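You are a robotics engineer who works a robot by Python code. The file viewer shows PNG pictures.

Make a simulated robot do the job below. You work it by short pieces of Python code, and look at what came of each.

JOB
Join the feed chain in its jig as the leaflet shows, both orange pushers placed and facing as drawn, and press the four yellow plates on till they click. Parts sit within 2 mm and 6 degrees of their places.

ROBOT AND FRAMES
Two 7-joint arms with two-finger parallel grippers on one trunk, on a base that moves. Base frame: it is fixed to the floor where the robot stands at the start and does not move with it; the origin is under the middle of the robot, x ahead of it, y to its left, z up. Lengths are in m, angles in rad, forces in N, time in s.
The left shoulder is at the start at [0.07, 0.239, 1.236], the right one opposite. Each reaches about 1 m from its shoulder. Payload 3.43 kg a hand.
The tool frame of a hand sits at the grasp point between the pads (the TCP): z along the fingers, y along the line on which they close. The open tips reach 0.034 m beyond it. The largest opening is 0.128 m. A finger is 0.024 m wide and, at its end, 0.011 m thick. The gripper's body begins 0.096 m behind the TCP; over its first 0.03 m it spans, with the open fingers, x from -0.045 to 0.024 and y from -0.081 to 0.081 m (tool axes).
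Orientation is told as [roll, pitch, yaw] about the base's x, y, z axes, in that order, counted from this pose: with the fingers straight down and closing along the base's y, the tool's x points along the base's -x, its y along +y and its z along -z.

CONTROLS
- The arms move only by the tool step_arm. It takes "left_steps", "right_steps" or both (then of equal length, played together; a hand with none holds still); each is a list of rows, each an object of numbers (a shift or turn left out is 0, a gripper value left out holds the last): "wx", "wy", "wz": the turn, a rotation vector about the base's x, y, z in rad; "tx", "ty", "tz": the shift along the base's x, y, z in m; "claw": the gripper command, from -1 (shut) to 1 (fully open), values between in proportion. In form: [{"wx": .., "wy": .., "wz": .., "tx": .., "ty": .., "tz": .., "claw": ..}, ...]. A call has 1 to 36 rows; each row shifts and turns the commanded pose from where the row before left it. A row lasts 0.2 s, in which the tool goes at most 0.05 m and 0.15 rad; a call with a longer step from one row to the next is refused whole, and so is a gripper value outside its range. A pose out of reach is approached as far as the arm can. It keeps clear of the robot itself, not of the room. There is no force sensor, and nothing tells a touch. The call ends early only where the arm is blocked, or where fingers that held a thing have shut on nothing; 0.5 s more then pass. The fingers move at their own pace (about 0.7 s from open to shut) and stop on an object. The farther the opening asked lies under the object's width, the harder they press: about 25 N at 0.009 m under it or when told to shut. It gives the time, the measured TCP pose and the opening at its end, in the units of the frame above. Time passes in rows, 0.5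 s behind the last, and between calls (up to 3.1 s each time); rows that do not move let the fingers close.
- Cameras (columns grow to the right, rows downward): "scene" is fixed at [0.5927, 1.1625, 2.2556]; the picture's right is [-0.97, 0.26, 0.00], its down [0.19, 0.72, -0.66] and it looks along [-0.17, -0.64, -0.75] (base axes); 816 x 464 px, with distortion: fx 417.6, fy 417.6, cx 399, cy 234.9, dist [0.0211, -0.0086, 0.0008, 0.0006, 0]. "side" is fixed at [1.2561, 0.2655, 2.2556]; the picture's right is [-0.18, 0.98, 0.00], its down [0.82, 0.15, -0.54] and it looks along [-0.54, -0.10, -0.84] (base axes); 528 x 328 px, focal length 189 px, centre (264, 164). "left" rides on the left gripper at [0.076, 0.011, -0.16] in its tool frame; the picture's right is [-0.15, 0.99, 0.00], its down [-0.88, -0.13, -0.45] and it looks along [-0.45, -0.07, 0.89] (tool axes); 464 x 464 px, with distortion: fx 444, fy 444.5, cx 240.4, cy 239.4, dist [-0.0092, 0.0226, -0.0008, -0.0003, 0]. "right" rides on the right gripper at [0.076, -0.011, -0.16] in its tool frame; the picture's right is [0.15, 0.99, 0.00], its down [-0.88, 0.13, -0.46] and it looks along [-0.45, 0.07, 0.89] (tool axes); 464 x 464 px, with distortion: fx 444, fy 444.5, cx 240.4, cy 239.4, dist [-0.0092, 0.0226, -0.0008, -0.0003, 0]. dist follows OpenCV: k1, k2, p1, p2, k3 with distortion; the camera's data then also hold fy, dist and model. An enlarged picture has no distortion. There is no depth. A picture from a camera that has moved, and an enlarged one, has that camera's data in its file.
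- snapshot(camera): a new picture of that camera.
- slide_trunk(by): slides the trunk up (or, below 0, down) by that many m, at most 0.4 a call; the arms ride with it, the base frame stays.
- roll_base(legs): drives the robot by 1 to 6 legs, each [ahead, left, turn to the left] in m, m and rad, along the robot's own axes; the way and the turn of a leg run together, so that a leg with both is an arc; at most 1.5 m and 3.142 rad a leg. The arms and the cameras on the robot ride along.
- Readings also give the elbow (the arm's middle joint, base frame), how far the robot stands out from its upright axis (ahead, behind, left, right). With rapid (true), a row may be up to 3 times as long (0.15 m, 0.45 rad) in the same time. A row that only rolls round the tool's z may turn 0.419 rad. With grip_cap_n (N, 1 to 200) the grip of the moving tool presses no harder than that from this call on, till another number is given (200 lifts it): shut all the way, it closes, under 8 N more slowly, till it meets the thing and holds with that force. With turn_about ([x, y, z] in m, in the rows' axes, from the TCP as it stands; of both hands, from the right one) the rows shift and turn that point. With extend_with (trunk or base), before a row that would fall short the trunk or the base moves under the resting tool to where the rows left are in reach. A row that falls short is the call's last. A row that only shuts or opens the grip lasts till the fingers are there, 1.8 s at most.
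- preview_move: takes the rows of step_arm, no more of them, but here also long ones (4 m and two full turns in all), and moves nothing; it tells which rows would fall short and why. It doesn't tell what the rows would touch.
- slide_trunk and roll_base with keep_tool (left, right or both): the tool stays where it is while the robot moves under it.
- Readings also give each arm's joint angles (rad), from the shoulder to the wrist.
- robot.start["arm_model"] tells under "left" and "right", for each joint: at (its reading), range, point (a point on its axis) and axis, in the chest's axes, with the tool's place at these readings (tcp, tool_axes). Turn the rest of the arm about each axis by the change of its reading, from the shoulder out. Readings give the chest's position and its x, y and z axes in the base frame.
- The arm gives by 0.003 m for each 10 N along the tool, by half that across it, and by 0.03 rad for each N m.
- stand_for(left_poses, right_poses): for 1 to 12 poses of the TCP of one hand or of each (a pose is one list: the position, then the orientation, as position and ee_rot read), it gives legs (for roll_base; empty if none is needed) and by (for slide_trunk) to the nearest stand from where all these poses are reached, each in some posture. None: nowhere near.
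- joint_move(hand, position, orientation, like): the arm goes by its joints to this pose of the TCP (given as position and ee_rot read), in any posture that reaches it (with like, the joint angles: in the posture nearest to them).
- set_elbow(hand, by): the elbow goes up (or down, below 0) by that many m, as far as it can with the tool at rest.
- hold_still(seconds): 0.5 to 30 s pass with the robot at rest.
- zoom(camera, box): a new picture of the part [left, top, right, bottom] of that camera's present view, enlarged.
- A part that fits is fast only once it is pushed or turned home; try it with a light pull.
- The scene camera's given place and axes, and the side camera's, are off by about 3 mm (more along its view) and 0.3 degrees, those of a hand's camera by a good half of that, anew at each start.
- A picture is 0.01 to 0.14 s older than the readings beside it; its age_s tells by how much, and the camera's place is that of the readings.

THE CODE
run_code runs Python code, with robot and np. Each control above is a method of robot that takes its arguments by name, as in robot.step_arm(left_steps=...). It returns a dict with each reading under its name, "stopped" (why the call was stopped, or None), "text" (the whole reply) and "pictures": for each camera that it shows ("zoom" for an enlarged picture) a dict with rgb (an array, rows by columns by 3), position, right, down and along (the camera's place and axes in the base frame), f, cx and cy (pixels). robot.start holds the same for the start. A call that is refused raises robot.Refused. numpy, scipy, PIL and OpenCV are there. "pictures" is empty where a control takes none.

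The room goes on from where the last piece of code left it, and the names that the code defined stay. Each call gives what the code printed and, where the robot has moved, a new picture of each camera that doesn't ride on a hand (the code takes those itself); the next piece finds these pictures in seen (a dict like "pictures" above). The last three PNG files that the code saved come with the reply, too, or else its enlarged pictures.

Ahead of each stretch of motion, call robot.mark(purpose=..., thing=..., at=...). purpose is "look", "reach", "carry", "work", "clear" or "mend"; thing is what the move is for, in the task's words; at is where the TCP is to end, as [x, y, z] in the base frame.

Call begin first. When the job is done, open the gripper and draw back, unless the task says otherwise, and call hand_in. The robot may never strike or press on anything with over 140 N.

Request:
begin()

```text
The code runs in /workdir/runs/start0.
t: 0.0
left_position: [0.533, 0.4522, 1.1846]
left_ee_rot: [-0.001, 0.001, 0.001]
left_opening: 0.1279
left_joint angles: [-0.428, 2.246, 0.419, 1.784, 2.15, -1.358, 0.436]
left_elbow: [0.213, 0.5636, 1.4745]
right_position: [0.6986, -0.0662, 1.1766]
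right_ee_rot: [-0.002, 0.001, 0.001]
right_opening: 0.1282
right_joint angles: [1.728, 0.248, -1.33, 1.196, -1.529, 1.883, -2.169]
right_elbow: [0.4893, -0.3121, 1.3098]
trunk travel left (down, up): [-0.716, 0.224]
robot x, y, heading: [0.0004, 0.0033, -0.0]
stands out: [0.754, 0.299, 0.654, 0.394]
chest position: [0.0053, 0.0028, 1.2366]
chest axes: [[1.0, 0.0, -0.0042], [0.0, 1.0, -0.0014], [0.0042, 0.0014, 1.0]]
at 0 s; pictures: scene, side
```

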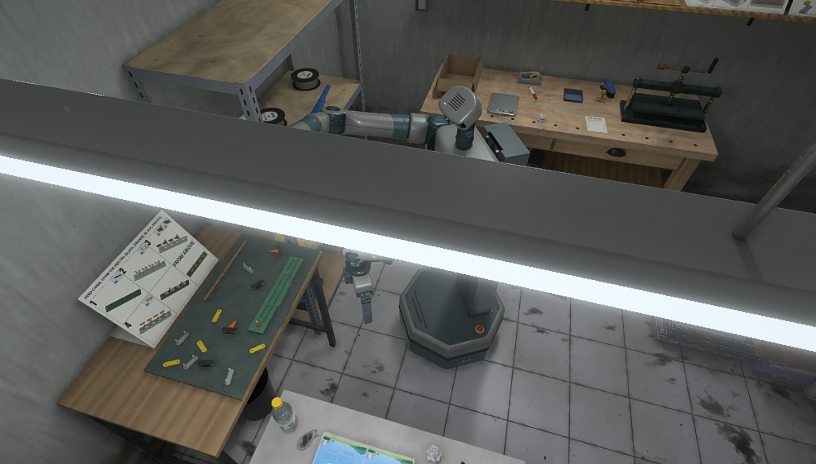

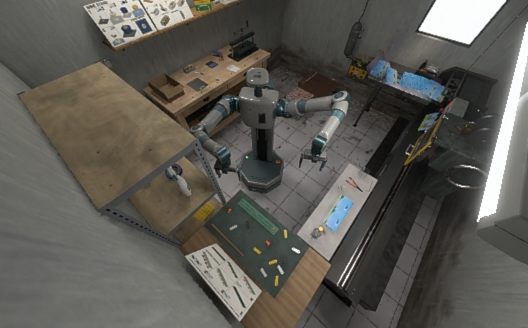

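```python
from PIL import Image
import cv2
def sv(p,name):
    Image.fromarray(p['rgb']).save(name)
r=robot.zoom(camera='scene',box=[70,200,230,360]); Z1=r['pictures']['zoom']; sv(Z1,'z1.png')
r=robot.zoom(camera='scene',box=[140,220,330,410]); Z2=r['pictures']['zoom']; sv(Z2,'z2.png')
r=robot.zoom(camera='side',box=[180,180,320,320]); Z3=r['pictures']['zoom']; sv(Z3,'z3.png')
print(r['text']); print({k:v for k,v in Z1.items() if k!='rgb'}, Z1['rgb'].shape)
print(robot.start.keys()); print(robot.start['arm_model'])
```

```text
2.34 times; it has an f, cx and cy of its own
{'position': array([0.5927, 1.1625, 2.2556]), 'right': array([-0.9669,  0.2551,  0.    ]), 'down': array([ 0.191 ,  0.724 , -0.6628]), 'along': array([-0.1691, -0.6409, -0.7488]), 'f': 1203.5, 'cx': 1120.7, 'cy': 100.3, 'age_s': 0.04} (459, 816, 3)
dict_keys(['stopped', 'text', 't', 'left_position', 'left_ee_rot', 'left_opening', 'left_joint angles', 'left_elbow', 'right_position', 'right_ee_rot', 'right_opening', 'right_joint angles', 'right_elbow', 'trunk travel left (down, up)', 'robot x, y, heading', 'stands out', 'chest position', 'chest axes', 'pictures', 'arm_model'])
{'left': {'at': [-0.42761, 2.24589, 0.4187, 1.78338, 2.1499, -1.35822, 0.43686], 'range': [[-1.15192, 2.96706], [-0.40143, 2.56563], [-2.56563, 2.56563], [0.03491, 2.51327], [-2.86234, 2.86234], [-2.00713, 2.00713], [-3.00197, 3.00197]], 'point': [[0.0648, 0.1616, 0.0009], [0.0648, 0.2377, 0.001], [0.0978, 0.3379, 0.0743], [0.2063, 0.5635, 0.2427], [0.3167, 0.5422, 0.2383], [0.5198, 0.4477, 0.1914], [0.5203, 0.4478, 0.1364]], 'axis': [[0.0, -1.0, -0.0014], [0.9117, 0.0006, -0.4109], [-0.2568, -0.7798, -0.5709], [0.0776, 0.5721, -0.8165], [-0.8875, 0.4128, 0.2049], [-0.4227, -0.9062, -0.005], [-0.0077, -0.0019, 1.0]], 'slides': [False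, False, False, False, False, False, False], 'tcp': [0.5216, 0.4481, -0.0446], 'tool_axes': [[-1.0, -0.0003, -0.0077], [-0.0003, 1.0, 0.0019], [0.0077, 0.0019, -1.0]]}, 'right': {'at': [1.7284, 0.24714, -1.33046, 1.19503, -1.52961, 1.88304, -2.1691], 'range': [[-1.15192, 2.96706], [-0.40143, 2.56563], [-2.56563, 2.56563], [0.03491, 2.51327], [-2.86234, 2.86234], [-2.00713, 2.00713], [-3.00197, 3.00197]], 'point': [[0.0648, -0.165, 0.0004], [0.0648, -0.2412, 0.0003], [0.1878, -0.2726, 0.0203], [0.4812, -0.3153, 0.076], [0.5654, -0.2494, 0.1112], [0.6875, -0.0695, 0.1827], [0.6879, -0.0694, 0.1277]], 'axis': [[0.0, -1.0, -0.0014], [0.1611, 0.0014, -0.9869], [0.957, -0.2448, 0.1559], [-0.214, -0.2322, 0.9488], [0.5336, 0.7859, 0.3126], [-0.8264, 0.5631, -0.0051], [0.0074, 0.0018, -1.0]], 'slides': [False, False, False, False, False, False, False], 'tcp': [0.6893, -0.0691, -0.0533], 'tool_axes': [[-1.0, -0.0001, -0.0074], [-0.0002, 1.0, 0.0018], [0.0074, 0.0018, -1.0]]}}
at 0 s; pictures: z1.png, z2.png, z3.png
```

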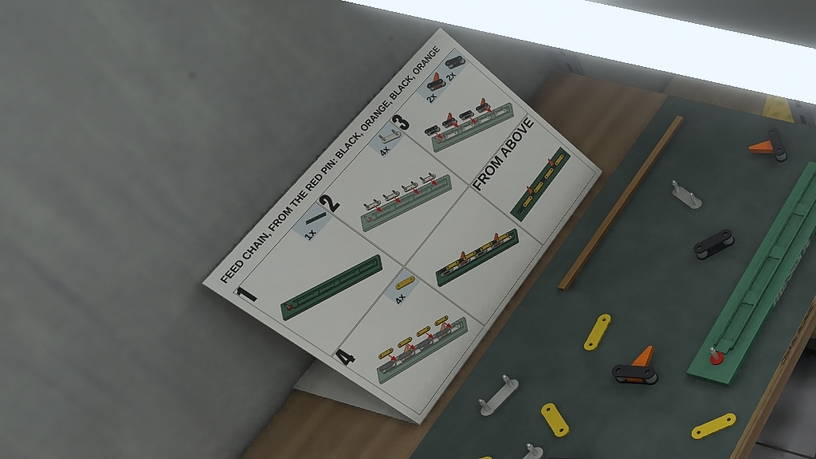

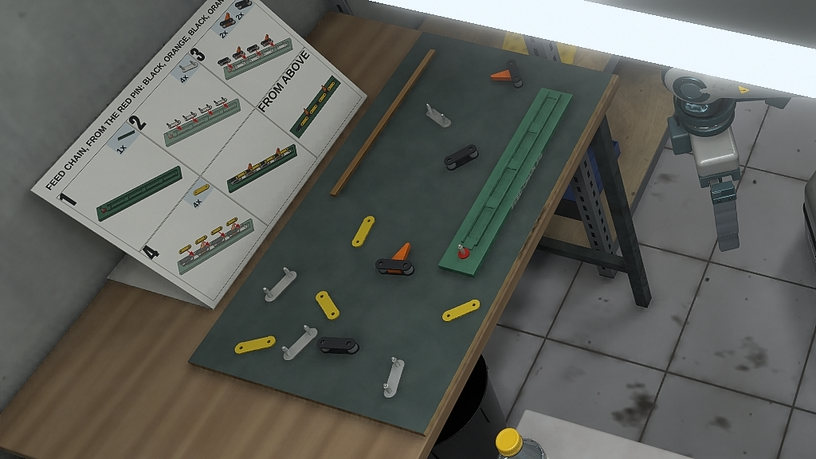

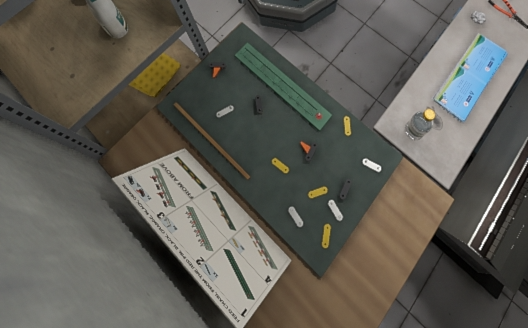

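```python
def zm(cam,box,name=None):
    r=robot.zoom(camera=cam,box=box); p=r['pictures']['zoom']
    if name: sv(p,name)
    return p
A=zm('scene',[130,205,230,262],'z1.png');B=zm('scene',[120,245,220,302],'z2.png');C=zm('scene',[90,285,190,342],'z3.png')
print(A['f'],A['rgb'].shape)
```

```text
3372.6 (459, 816, 3)
at 0 s; pictures: z1.png, z2.png, z3.png
```

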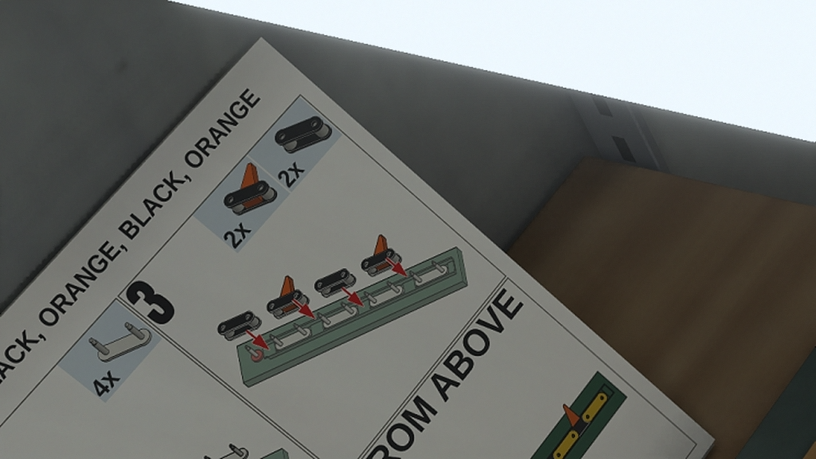

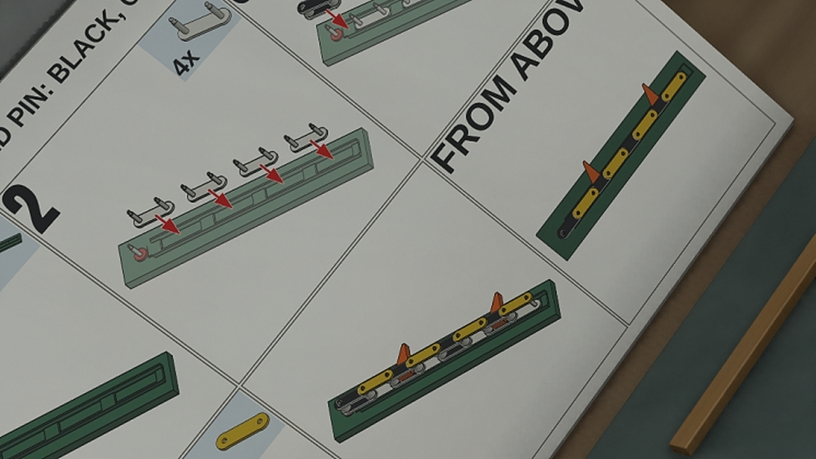

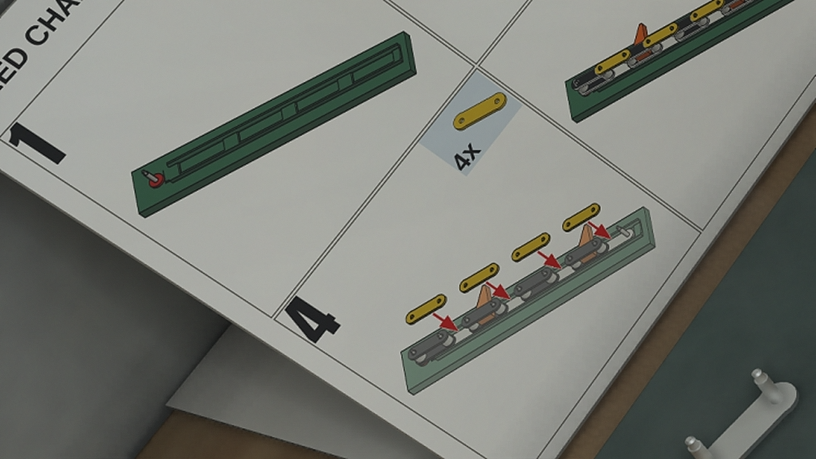

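```python
L0=robot.snapshot(camera='left')['pictures']['left'];R0=robot.snapshot(camera='right')['pictures']['right']
Image.fromarray(np.hstack([L0['rgb'],R0['rgb']])).save('z1.png')
print({k:v for k,v in L0.items() if k!='rgb'})
print({k:v for k,v in R0.items() if k!='rgb'})
A=zm('scene',[170,248,226,280],'z2.png')
B=zm('scene',[152,274,208,306],'z3.png')
```

```text
{'position': array([0.4548, 0.4613, 1.3437]), 'right': array([ 0.1462,  0.9893, -0.0019]), 'down': array([ 0.8806, -0.1292,  0.4559]), 'along': array([ 0.4507, -0.0684, -0.8901]), 'f': 444.0, 'cx': 240.4, 'cy': 239.4, 'fy': 444.5, 'dist': array([-0.0092,  0.0226, -0.0008, -0.0003,  0.    ]), 'model': 'radial', 'age_s': 0.019}
{'position': array([ 0.6227, -0.077 ,  1.3357]), 'right': array([-0.1467,  0.9892, -0.0012]), 'down': array([0.8806, 0.1311, 0.4553]), 'along': array([ 0.4505,  0.0657, -0.8904]), 'f': 444.0, 'cx': 240.4, 'cy': 239.4, 'fy': 444.5, 'dist': array([-0.0092,  0.0226, -0.0008, -0.0003,  0.    ]), 'model': 'radial', 'age_s': 0.014}
at 0 s; pictures: z1.png, z2.png, z3.png
```

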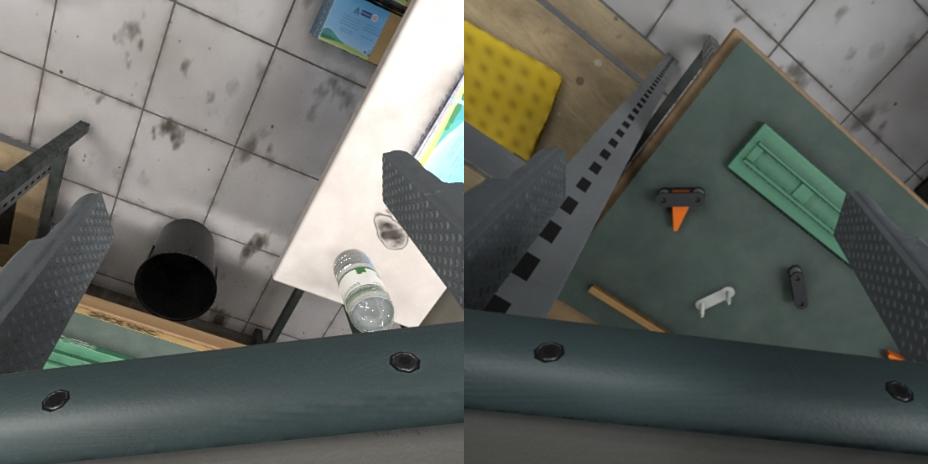

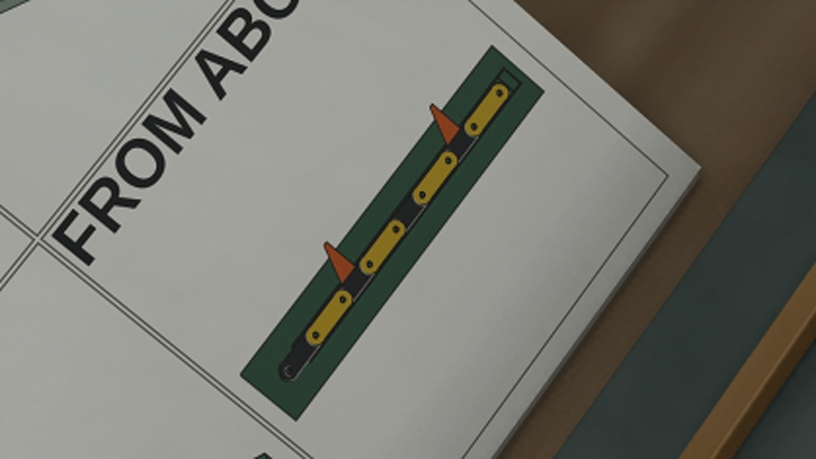

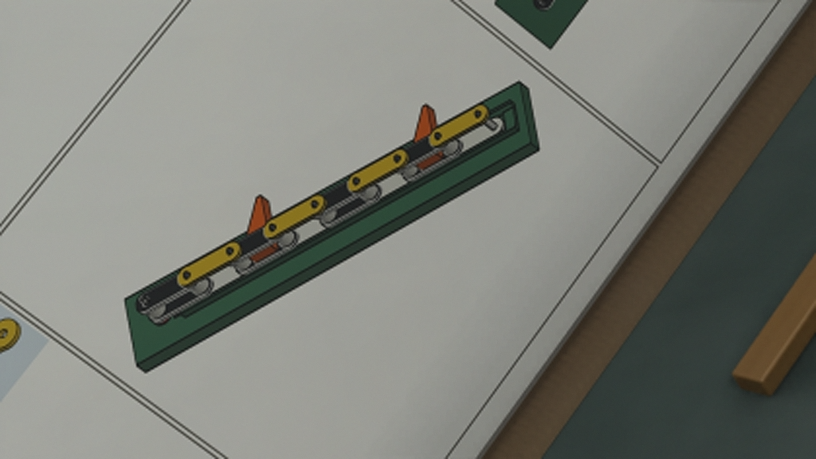

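```python
S1=zm('scene',[215,232,315,289],'z1.png');S2=zm('scene',[200,288,300,345],'z2.png');S3=zm('scene',[150,330,270,398],'z3.png')
for s in (S1,S2,S3): print(s['f'],s['cx'],s['cy'])
```

```text
3367.8 1486.1 23.6
3363.0 1603.9 -425.0
2826.0 1679.6 -638.7
at 0 s; pictures: z1.png, z2.png, z3.png
```

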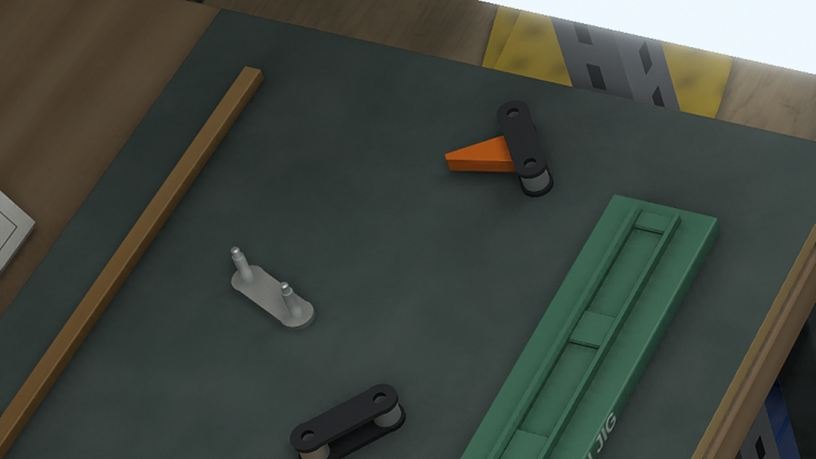

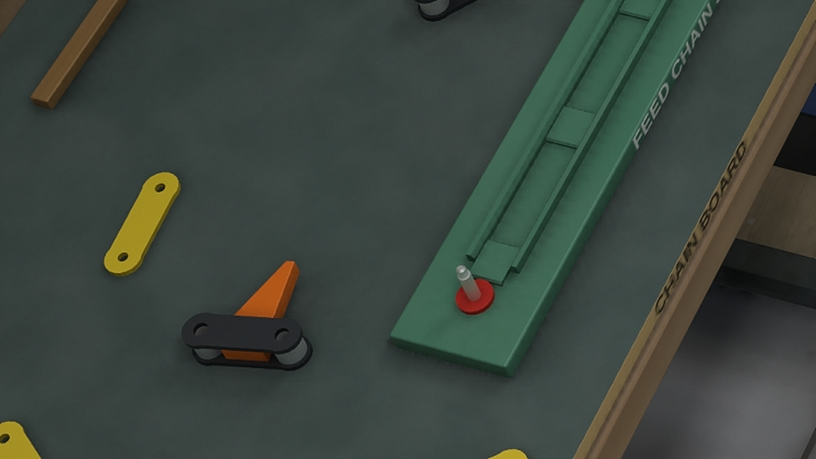

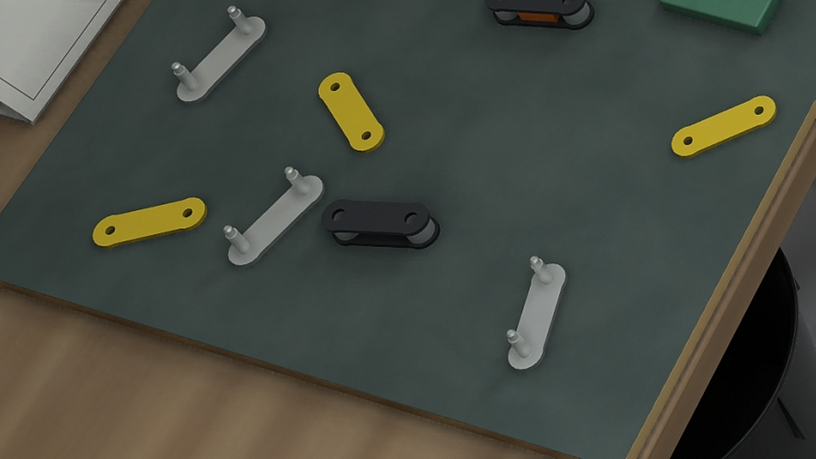

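```python
D1=zm('side',[215,185,303,240],'z1.png');D2=zm('side',[230,230,318,290],'z2.png');RZ=zm('right',[160,100,400,340],'z3.png')
for s in (D1,D2,RZ): print(s['f'],s['cx'],s['cy'],s['rgb'].shape)
```

```text
1128.3 293.8 -125.2 (328, 528, 3)
1034.3 209.3 -360.8 (328, 528, 3)
857.4 155.2 269.1 (464, 464, 3)
at 0 s; pictures: z1.png, z2.png, z3.png
```

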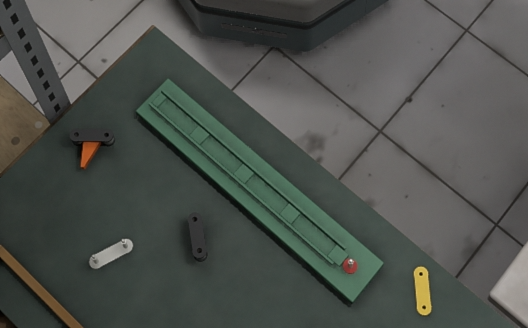

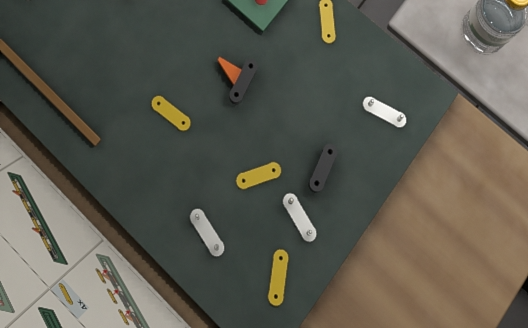

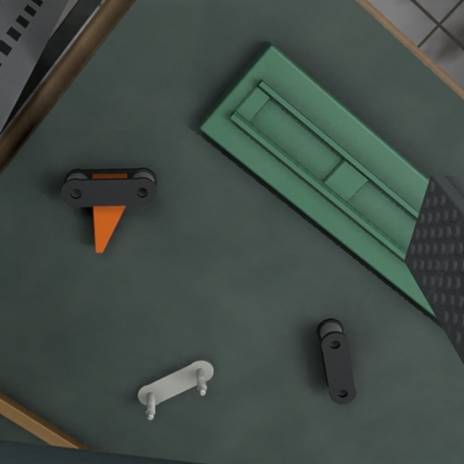

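```python
np.set_printoptions(precision=4,suppress=True,linewidth=150)
def camR(p):
    M=np.array([p['right'],p['down'],p['along']],float).T
    U,_,Vt=np.linalg.svd(M); return U@Vt
def ray(p,u,v):
    K=np.array([[p['f'],0,p['cx']],[0,p.get('fy',p['f']),p['cy']],[0,0,1]])
    d=np.array(p['dist'],float) if 'dist' in p else None
    xy=cv2.undistortPoints(np.array([[[u,v]]],float),K,d)[0,0]
    r=camR(p)@np.array([xy[0],xy[1],1]); return np.array(p['position'],float),r/np.linalg.norm(r)
def proj(p,X):
    X=np.atleast_2d(np.array(X,float))
    c=(X-p['position'])@camR(p)
    x=c[:,0]/c[:,2];y=c[:,1]/c[:,2]
    if 'dist' in p:
        k1,k2,p1,p2,k3=p['dist'];r2=x*x+y*y;g=1+k1*r2+k2*r2*r2+k3*r2**3
        x,y=x*g+2*p1*x*y+p2*(r2+2*x*x),y*g+p1*(r2+2*y*y)+2*p2*x*y
    return np.stack([p['f']*x+p['cx'],p.get('fy',p['f'])*y+p['cy']],1)
def onz(p,u,v,z):
    o,d=ray(p,u,v); return o+d*(z-o[2])/d[2]
def tri(*obs):
    A=np.zeros((3,3));b=np.zeros(3);rs=[]
    for p,u,v in obs:
        o,d=ray(p,u,v);M=np.eye(3)-np.outer(d,d);A+=M;b+=M@o;rs.append((o,M))
    X=np.linalg.solve(A,b); return X,np.array([np.linalg.norm(M@(X-o)) for o,M in rs])
print('jig corner',tri((S1,614,195),(D1,137,110),(RZ,200,128)))
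print('jig corner',tri((S1,718,218),(D1,168,78),(RZ,271,43)))
print('jig corner',tri((S2,390,336),(D1,353,303)))
print('jig corner',tri((S2,510,369),(D1,383,264)))
print('orange hole',tri((S1,513,112),(D1,78,136),(RZ,76,194)))
print('orange hole',tri((S1,530,163),(D1,106,136),(RZ,143,192)))
print('black hole',tri((S1,380,398),(D1,196,219),(RZ,335,344)))
print('black hole',tri((S1,307,437),(D1,199,251),(RZ,343,394)))
print('pin top',tri((S1,235,250),(D1,95,262),(RZ,151,417)))
print('pin top',tri((S1,285,286),(D1,124,245),(RZ,203,393)))
print('red pin top',tri((S2,462,269),(D1,351,262)))
print('yellow',tri((S2,160,187),(D2,158,103)),tri((S2,122.5,257),(D2,184,123)))
print('yellow',tri((S3,759,110),(D2,325.5,5)),tri((S3,688,140),(D2,329,36)))
print('yellow',tri((S3,188,212),(D2,281,257)),tri((S3,110,230),(D2,276,298)))
```

```text
jig corner (array([ 0.7613, -0.0306,  0.8656]), array([0.0071, 0.0015, 0.0062]))
jig corner (array([ 0.7098, -0.0015,  0.8638]), array([0.0067, 0.0024, 0.0056]))
jig corner (array([0.9427, 0.2778, 0.8552]), array([0.003, 0.003]))
jig corner (array([0.8905, 0.3068, 0.8512]), array([0.003, 0.003]))
orange hole (array([ 0.809 , -0.0953,  0.8723]), array([0.0081, 0.0025, 0.006 ]))
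orange hole (array([ 0.8026, -0.0584,  0.8716]), array([0.0079, 0.0032, 0.0058]))
black hole (array([0.8854, 0.077 , 0.8739]), array([0.0076, 0.002 , 0.006 ]))
black hole (array([0.9217, 0.0906, 0.8738]), array([0.0081, 0.003 , 0.0061]))
pin top (array([ 0.9548, -0.0303,  0.8796]), array([0.0098, 0.0053, 0.0055]))
pin top (array([ 0.9301, -0.0005,  0.8802]), array([0.0096, 0.0045, 0.0059]))
red pin top (array([0.903 , 0.2681, 0.8822]), array([0.003, 0.003]))
yellow (array([1.05  , 0.1607, 0.8454]), array([0.0024, 0.0024])) (array([1.0664, 0.1971, 0.8467]), array([0.003, 0.003]))
yellow (array([0.8936, 0.3536, 0.848 ]), array([0.0022, 0.0022])) (array([0.9313, 0.3625, 0.8488]), array([0.0027, 0.0027]))
yellow (array([1.1867, 0.3367, 0.8482]), array([0.0028, 0.0028])) (array([1.2269, 0.3363, 0.8466]), array([0.0038, 0.0038]))
at 0 s; pictures: none, as the robot has not moved
```

```python
def ortho(p,z,x0,x1,y0,y1,res,grid=None):
    # image up = +x, left = +y
    xs=np.arange(x1,x0,-res);ys=np.arange(y1,y0,-res)
    X,Y=np.meshgrid(xs,ys,indexing='ij')
    uv=proj(p,np.stack([X.ravel(),Y.ravel(),np.full(X.size,z)],1)).astype(np.float32)
    im=cv2.remap(p['rgb'],uv[:,0].reshape(X.shape),uv[:,1].reshape(X.shape),cv2.INTER_CUBIC)
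    if grid:
        for gx in np.arange(np.ceil(x0/grid)*grid,x1,grid):
            r=int((x1-gx)/res);cv2.line(im,(0,r),(im.shape[1],r),(0,255,255),1);cv2.putText(im,'%.2f'%gx,(0,r-2),0,0.4,(255,0,0),1)
        for gy in np.arange(np.ceil(y0/grid)*grid,y1,grid):
            c=int((y1-gy)/res);cv2.line(im,(c,0),(c,im.shape[0]),(0,255,255),1);cv2.putText(im,'%.2f'%gy,(c+2,12),0,0.4,(255,0,0),1)
    return im
SC=robot.start['pictures']['scene'];SD=robot.start['pictures']['side']
W=zm('side',[150,130,400,320],'z3.png')
Image.fromarray(ortho(W,0.85,-0.2,1.6,-0.8,1.0,0.002,0.2)).save('z1.png')
Image.fromarray(ortho(SC,0.0,-0.6,1.4,-1.0,1.0,0.0022,0.2)).save('z2.png')
```

```text
at 0 s; pictures: z3.png, z1.png, z2.png
```

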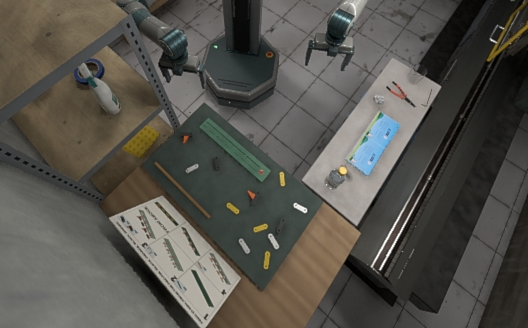

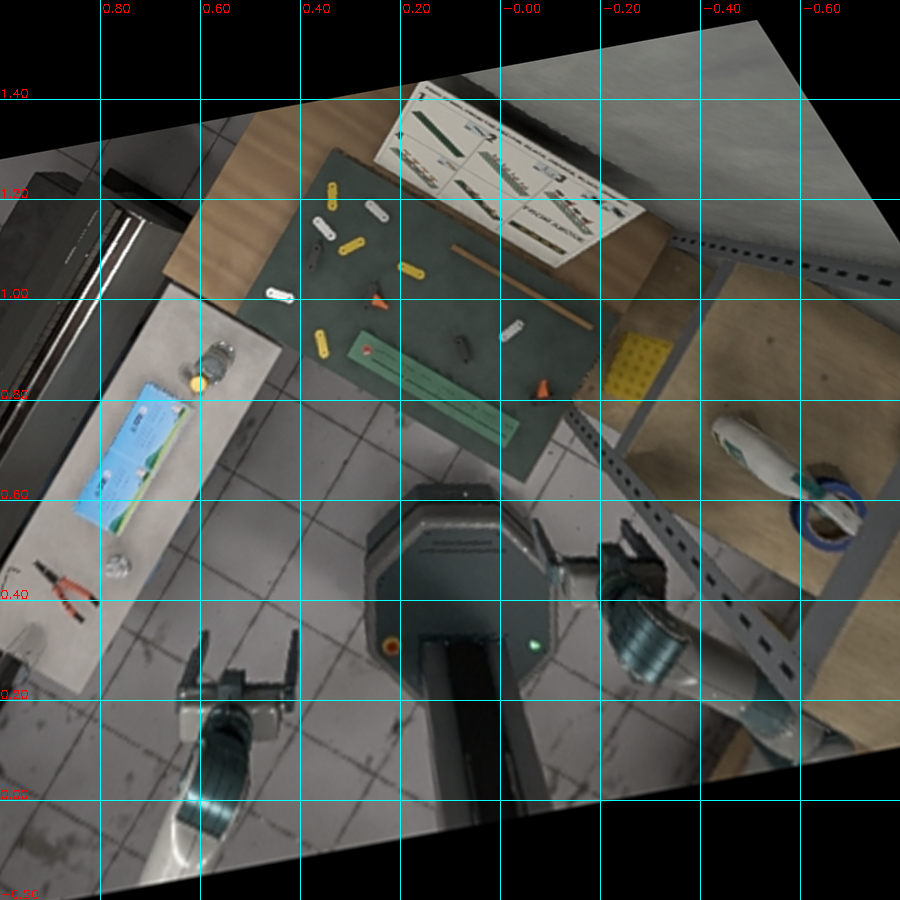

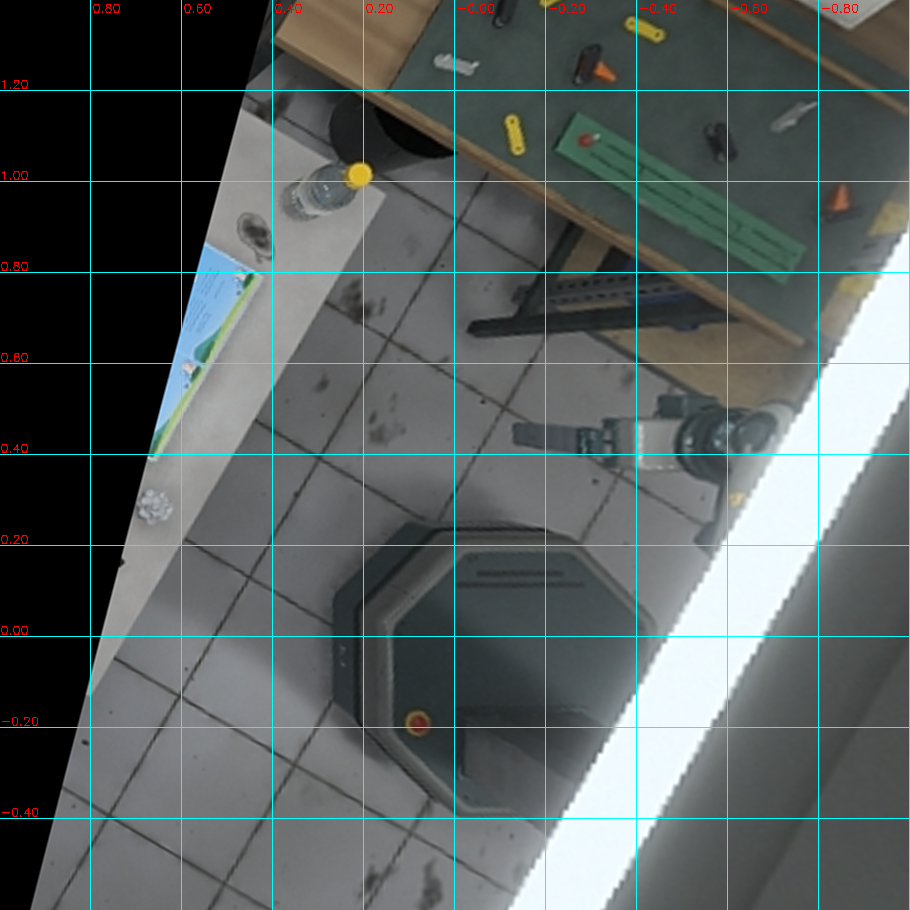

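```python
th=np.radians(-30.5)
Uv=np.array([np.cos(th),np.sin(th),0]);Vv=np.array([-np.sin(th),np.cos(th),0])
def T(X): X=np.array(X);return np.array([X@Uv,X@Vv,X[2]])
def show(n,*o):
    X,e=tri(*o);print(n,X,T(X),e)
show('white corner',(SC,284,390),(W,301,181),(L0,273,279))
show('bottle cap',(SC,277,402),(W,343,171))
show('board corner',(Z2,615,73),(W,204,103),(R0,736-464,30))
print('leg foot',onz(SC,332,346,0),T(onz(SC,332,346,0)),T(onz(L0,86,125,0)))
print('white far corner',T(onz(W,391,58,0.65)))
print('bin',T(onz(L0,183,240,0)))
A=zm('scene',[100,0,420,180],'z1.png');B=zm('side',[10,50,270,260],'z2.png');C=zm('scene',[230,220,530,400],'z3.png')
```

```text
white corner [0.865  0.4577 0.6856] [0.513  0.8334 0.6856] [0.0094 0.003  0.0071]
bottle cap [0.8477 0.5924 0.8982] [0.4298 0.9407 0.8982] [0.0036 0.0036]
board corner [ 0.6314 -0.046   0.8422] [0.5674 0.2808 0.8422] [0.006  0.0036 0.0035]
leg foot [ 0.6816 -0.0318  0.    ] [0.6034 0.3186 0.    ] [0.6139 0.3096 0.    ]
white far corner [-0.4053  0.827   0.65  ]
bin [0.8722 0.7046 0.    ]
at 0 s; pictures: z1.png, z2.png, z3.png
```

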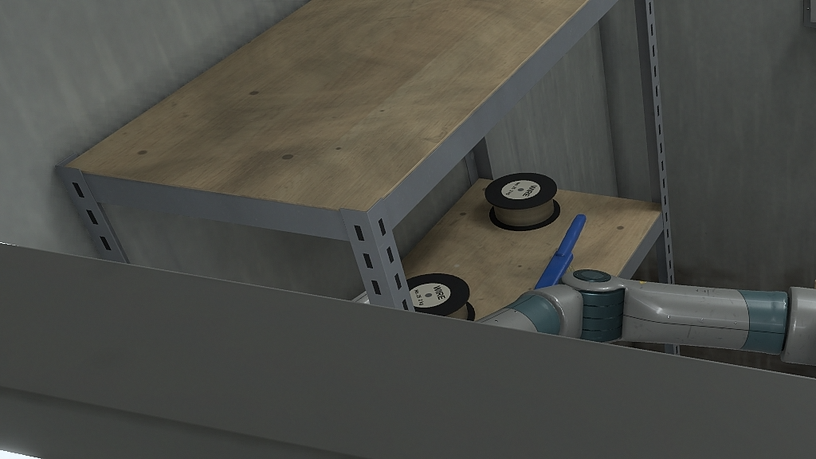

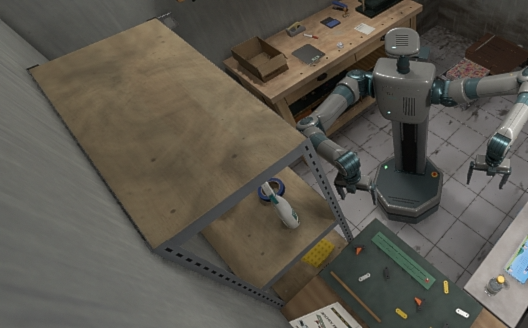

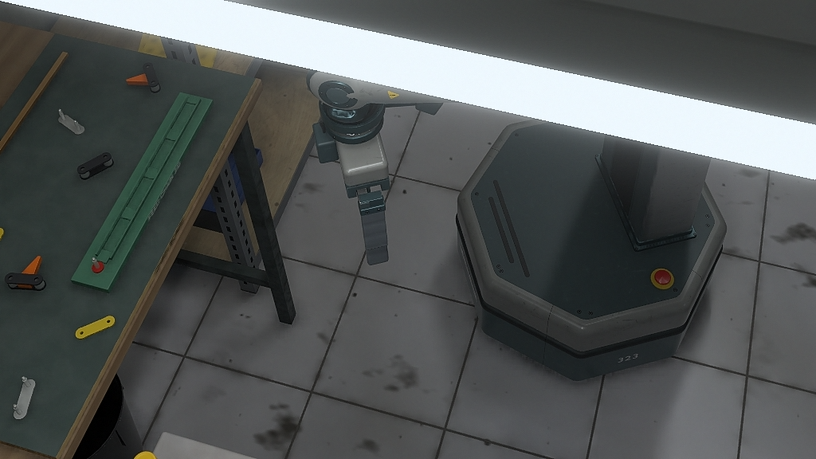

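```python
show('shelf top near corner',(A,368,211),(B,306,140))
show('shelf top wall corner',(A,58,168),(B,152,249))
print('post foot',T(onz(C,250,290,0)))
print('shelf far', T(onz(B,165,17,1.6)))
# leaflet corners
show('leaf TL',(Z1,203,283),(Z3,241,327))
show('leaf TR',(Z1,441,28),(Z3,112,177))
show('leaf BR',(Z1,602,172),(Z3,185,149))
show('leaf BL',(Z1,418,423),(Z3,290,261))
src=np.float32([[203,283],[441,28],[602,172],[418,423]])
# rectify using big zooms
def rect(p):
    pts=[]
    for u,v in src:
        o,d=ray(Z1,u,v);pts.append(proj(p,o+d)[0])
    H=cv2.getPerspectiveTransform(np.float32(pts),np.float32([[0,0],[2520,0],[2520,1680],[0,1680]]))
    return cv2.warpPerspective(p['rgb'],H,(2520,1680),flags=cv2.INTER_CUBIC)
P=zm('scene',[120,235,240,303])
im=rect(P);Image.fromarray(im[900:1680,800:2520]).save('z1.png')
P=zm('scene',[110,205,230,273])
im=rect(P);Image.fromarray(im[100:950,1600:2520]).save('z2.png')
P=zm('scene',[140,220,330,410])
Image.fromarray(ortho(P,0.855,0.6,1.3,-0.2,0.55,0.0008,0.1)).save('z3.png')
```

```text
shelf top near corner [ 0.7487 -0.1498  1.5837] [0.7211 0.2509 1.5837] [0.0029 0.0029]
shelf top wall corner [ 1.1349 -0.3746  1.5845] [1.168  0.2533 1.5845] [0.0026 0.0026]
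post foot [0.7123 0.2664 0.    ]
shelf far [ 0.6956 -0.6932  1.6   ]
leaf TL [1.404  0.1778 1.1024] [1.1195 0.8658 1.1024] [0.0005 0.0005]
leaf TR [ 1.1915 -0.1932  1.095 ] [1.1247 0.4383 1.095 ] [0.0006 0.0006]
leaf BR [ 1.063  -0.1138  0.8312] [0.9736 0.4415 0.8312] [0.0032 0.0032]
leaf BL [1.2804 0.2503 0.8341] [0.9762 0.8655 0.8341] [0.0029 0.0029]
at 0 s; pictures: z1.png, z2.png, z3.png
```

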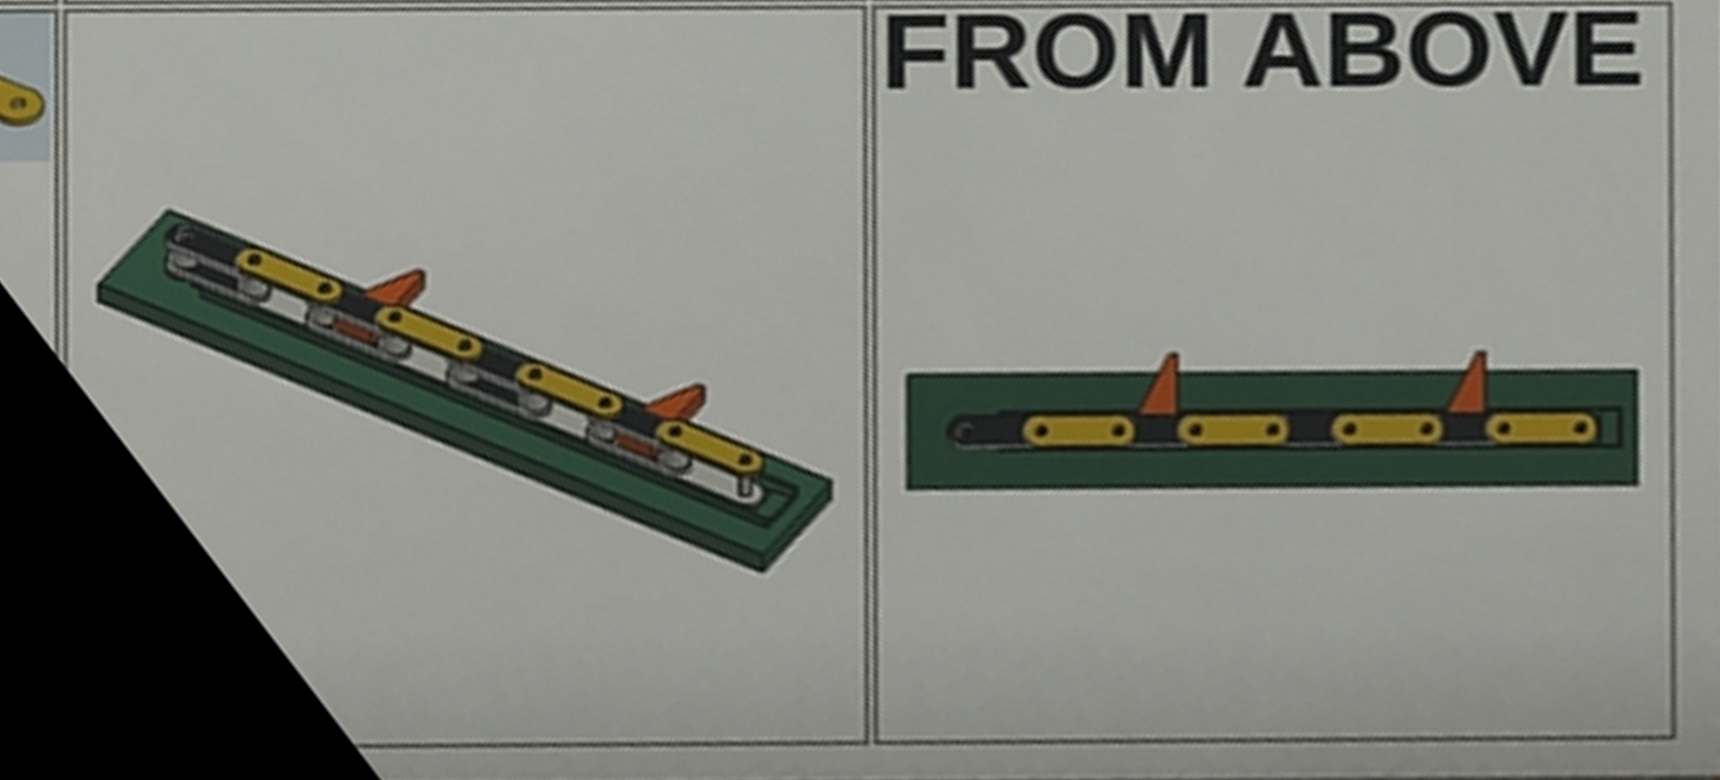

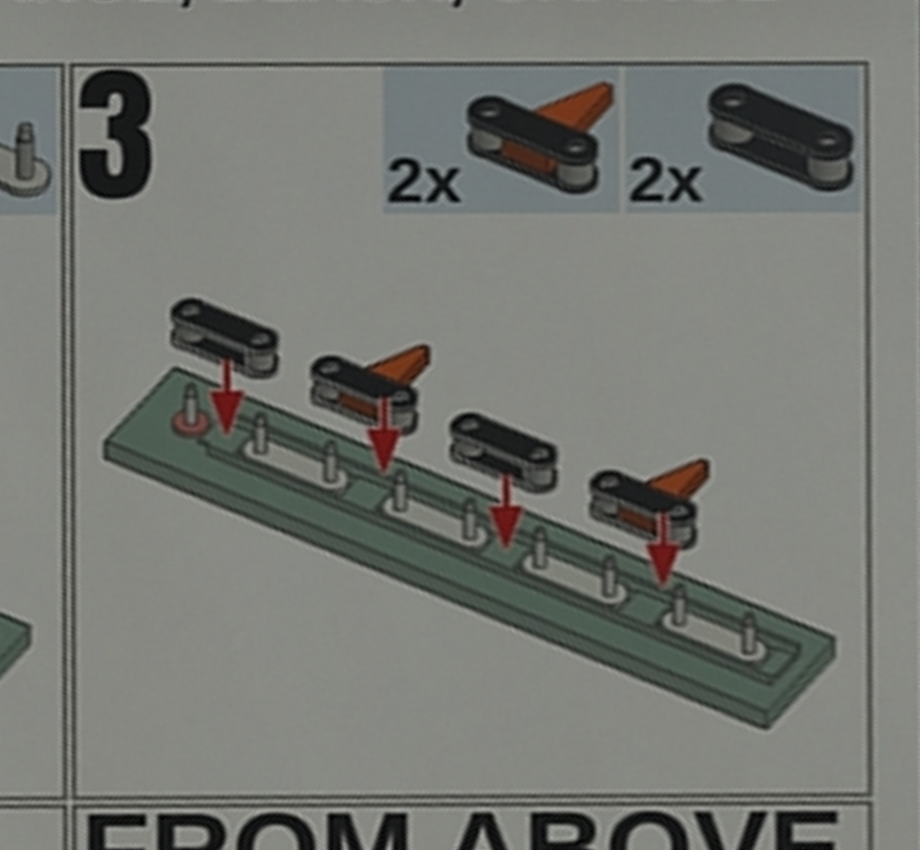

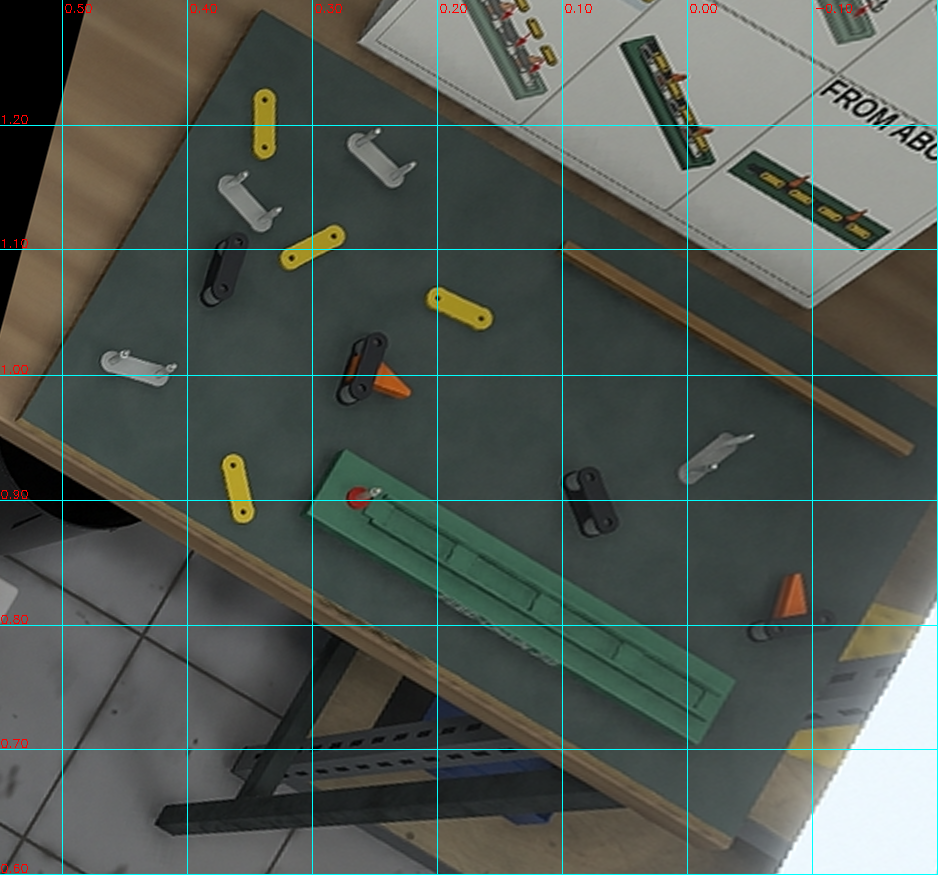

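```python
from scipy.spatial.transform import Rotation as Ro, Slerp
RT0=np.diag([-1.,1,-1])
def Rof(e): return Ro.from_euler('xyz',e).as_matrix()@RT0
def eof(R): return Ro.from_matrix(R@RT0).as_euler('xyz')
def Bs(u,v,z): return u*Uv+v*Vv+np.array([0,0,z])
st=robot.start
def camtool(p,pos,rot):
    R=Rof(rot); return R.T@(p['position']-np.array(pos)),R.T@camR(p)
cL=camtool(L0,st['left_position'],st['left_ee_rot']);cR=camtool(R0,st['right_position'],st['right_ee_rot'])
print(cL,cR)
def rows_from(poses,claws=None):
    rows=[]
    for i in range(1,len(poses)):
        d=poses[i][0]-poses[i-1][0];w=Ro.from_matrix(poses[i][1]@poses[i-1][1].T).as_rotvec()
        r=dict(tx=float(d[0]),ty=float(d[1]),tz=float(d[2]),wx=float(w[0]),wy=float(w[1]),wz=float(w[2]))
        if claws is not None and claws[i] is not None: r['claw']=float(claws[i])
        rows.append(r)
    return rows
p0=np.array(st['right_position']);Ra=Rof(st['right_ee_rot'])
p1=np.array([0.34,-0.28,1.03]);Rb=Rof([0,np.radians(-42),np.radians(71)])
sl=Slerp([0,1],Ro.from_matrix([Ra,Rb]))
n=14;ts=np.linspace(0,1,n+1);ss=0.5*ts+0.5*(3*ts**2-2*ts**3)
poses=[(p0+(p1-p0)*s,sl(s**1.15).as_matrix()) for s in ss]
rowsR=rows_from(poses)
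print(max(np.linalg.norm([r['wx'],r['wy'],r['wz']]) for r in rowsR),max(np.linalg.norm([r['tx'],r['ty'],r['tz']]) for r in rowsR))
print(robot.preview_move(right_steps=rowsR)['text'])
# predicted view
Rz=Ro.from_euler('z',th).as_matrix();b=Bs(0.16,0.43,0)
Rc=Rz@Rb@cR[1];pc=b+Rz@(p1+Rb@cR[0])
fake=dict(position=pc,right=Rc[:,0],down=Rc[:,1],along=Rc[:,2],f=444,cx=240,cy=239)
print(T(pc),proj(fake,[Bs(0.642,0.69,0.88),Bs(0.642,0.385,0.86),Bs(0.733,0.342,0.86),Bs(0.86,0.9,0.86),Bs(0.6,0.77,0.85)]))
A=zm('scene',[320,245,420,330],'z1.png');B=zm('side',[285,130,345,180],'z2.png');C=zm('side',[190,135,260,190],'z3.png')
```

```text
(array([ 0.0783,  0.009 , -0.159 ]), array([[-0.1472, -0.88  , -0.4515],
       [ 0.9891, -0.1306, -0.0679],
       [ 0.0008, -0.4566,  0.8897]])) (array([ 0.0761, -0.011 , -0.159 ]), array([[ 0.1457, -0.8803, -0.4515],
       [ 0.9893,  0.1293,  0.067 ],
       [-0.0006, -0.4564,  0.8898]]))
0.1320752843409206 0.03934663372659522
right hand would fall short: row 11, 12, 13, 14 (row 11: joint 4 at its end (1 is at the shoulder); short by 0.028 m and 0.087 rad; the last pose is in reach with the trunk moved by 0.1 m; with extend_with the robot looks for a place from which the rows are in reach)
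[ 0.4574 -0.0076  1.0973] [[236.9739 272.187 ]
 [175.6614 169.3894]
 [ 80.2882 150.885 ]
 [165.0994 289.51  ]
 [270.2188 270.4772]]
at 0 s; pictures: scene, side, z1.png, z2.png, z3.png
```

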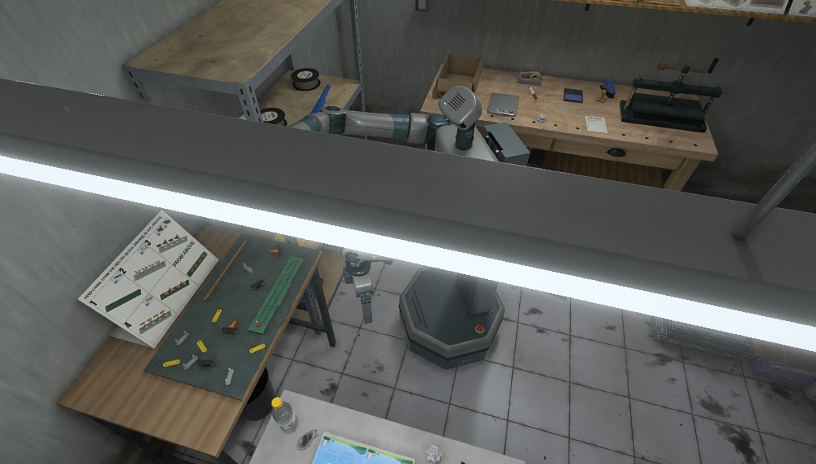

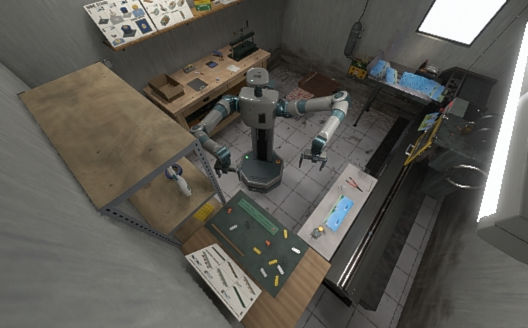

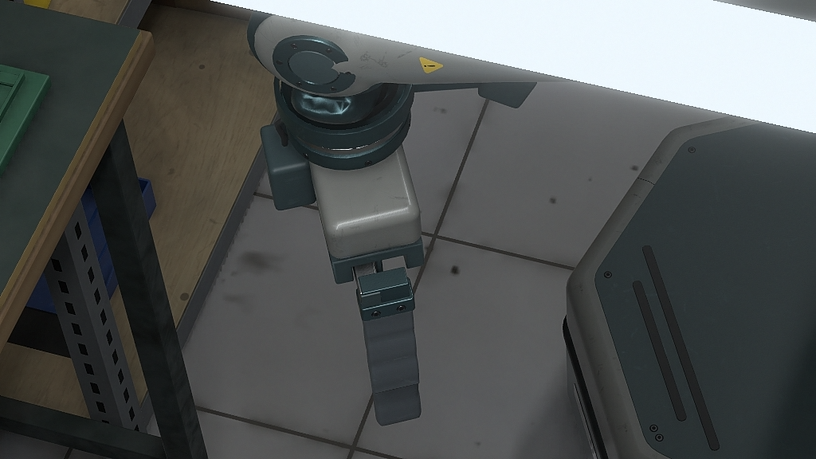

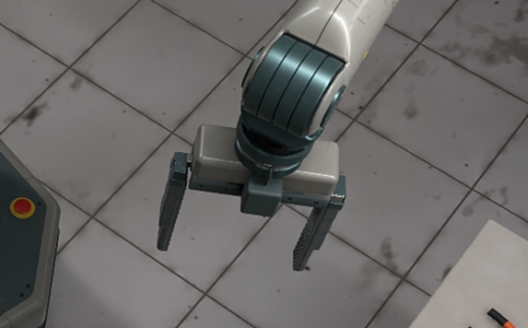

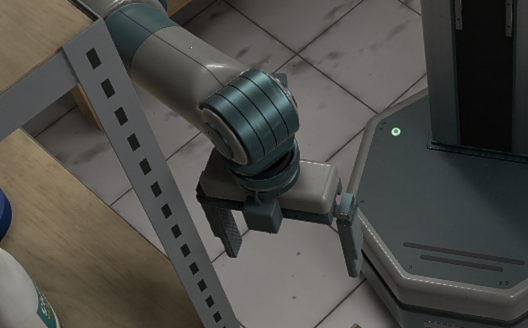

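```python
AM=robot.start['arm_model']
def fk(side,q):
    m=AM[side];R=np.eye(3);t=np.zeros(3);pts=[]
    for i in range(7):
        a=np.array(m['axis'][i]);a=a/np.linalg.norm(a);p=np.array(m['point'][i])
        pts.append(R@p+t)
        Ri=Ro.from_rotvec(a*(q[i]-m['at'][i])).as_matrix()
        t=t+R@(p-Ri@p);R=R@Ri
    return R@np.array(m['tcp'])+t,R@np.array(m['tool_axes']).T,np.array(pts)
for q4 in (0.035,0.5,1,1.5,2,2.3,2.51):
    q=np.array(AM['left']['at']);q[3]=q4;_,_,P_=fk('left',q);print(q4,np.linalg.norm(P_[5]-P_[1]))
for p1,pit,yw in [([0.37,-0.30,1.0],-43,74),([0.38,-0.28,0.99],-44,74),([0.36,-0.31,0.98],-45,74)]:
    p1=np.array(p1);Rb=Rof([0,np.radians(pit),np.radians(yw)])
    sl=Slerp([0,1],Ro.from_matrix([Ra,Rb]))
    poses=[(p0+(p1-p0)*s,sl(s**1.15).as_matrix()) for s in ss]
    rowsR=rows_from(poses)
    print(np.linalg.norm(p1-0.236*Rb[:,2]-[0.07,-0.239,1.236]),robot.preview_move(right_steps=rowsR)['text'])
    b=Bs(0.14,0.43,0)
    Rc=Rz@Rb@cR[1];pc=b+Rz@(p1+Rb@cR[0])
    fake=dict(position=pc,right=Rc[:,0],down=Rc[:,1],along=Rc[:,2],f=444,cx=240,cy=239)
    print(T(pc),proj(fake,[Bs(0.642,0.69,0.88),Bs(0.642,0.385,0.86)]).ravel())
```

```text
0.035 0.7659556258403737
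0.5 0.7576531571574169
1 0.7039895086262276
1.5 0.6074597642564987
2 0.4746064792526406
2.3 0.38142820333236593
2.51 0.31213190234455096
0.3404451643884678 right hand would fall short: row 11, 12, 13, 14 (row 11: joint 7 at its end (1 is at the shoulder); short by 0.023 m and 0.087 rad; another posture of the arm reaches the last pose; with extend_with the robot looks for a place from which the rows are in reach)
[ 0.4754 -0.0308  1.0644] [226.7098 284.9115 173.5448 194.4009]
0.3396687207531096 right hand would fall short: row 11, 12, 13, 14 (row 11: joint 7 at its end (1 is at the shoulder); short by 0.017 m and 0.07 rad; another posture of the arm reaches the last pose; with extend_with the robot looks for a place from which the rows are in reach)
[ 0.4851 -0.0118  1.0515] [230.2807 282.0201 175.9226 189.706 ]
0.3478963478945726 right hand would fall short: row 11, 12, 13, 14 (row 11: joint 7 at its end (1 is at the shoulder); short by 0.033 m and 0.122 rad; another posture of the arm reaches the last pose; with extend_with the robot looks for a place from which the rows are in reach)
[ 0.4648 -0.0428  1.0386] [222.4056 285.3491 166.2144 204.6905]
at 0 s; pictures: scene, side
```

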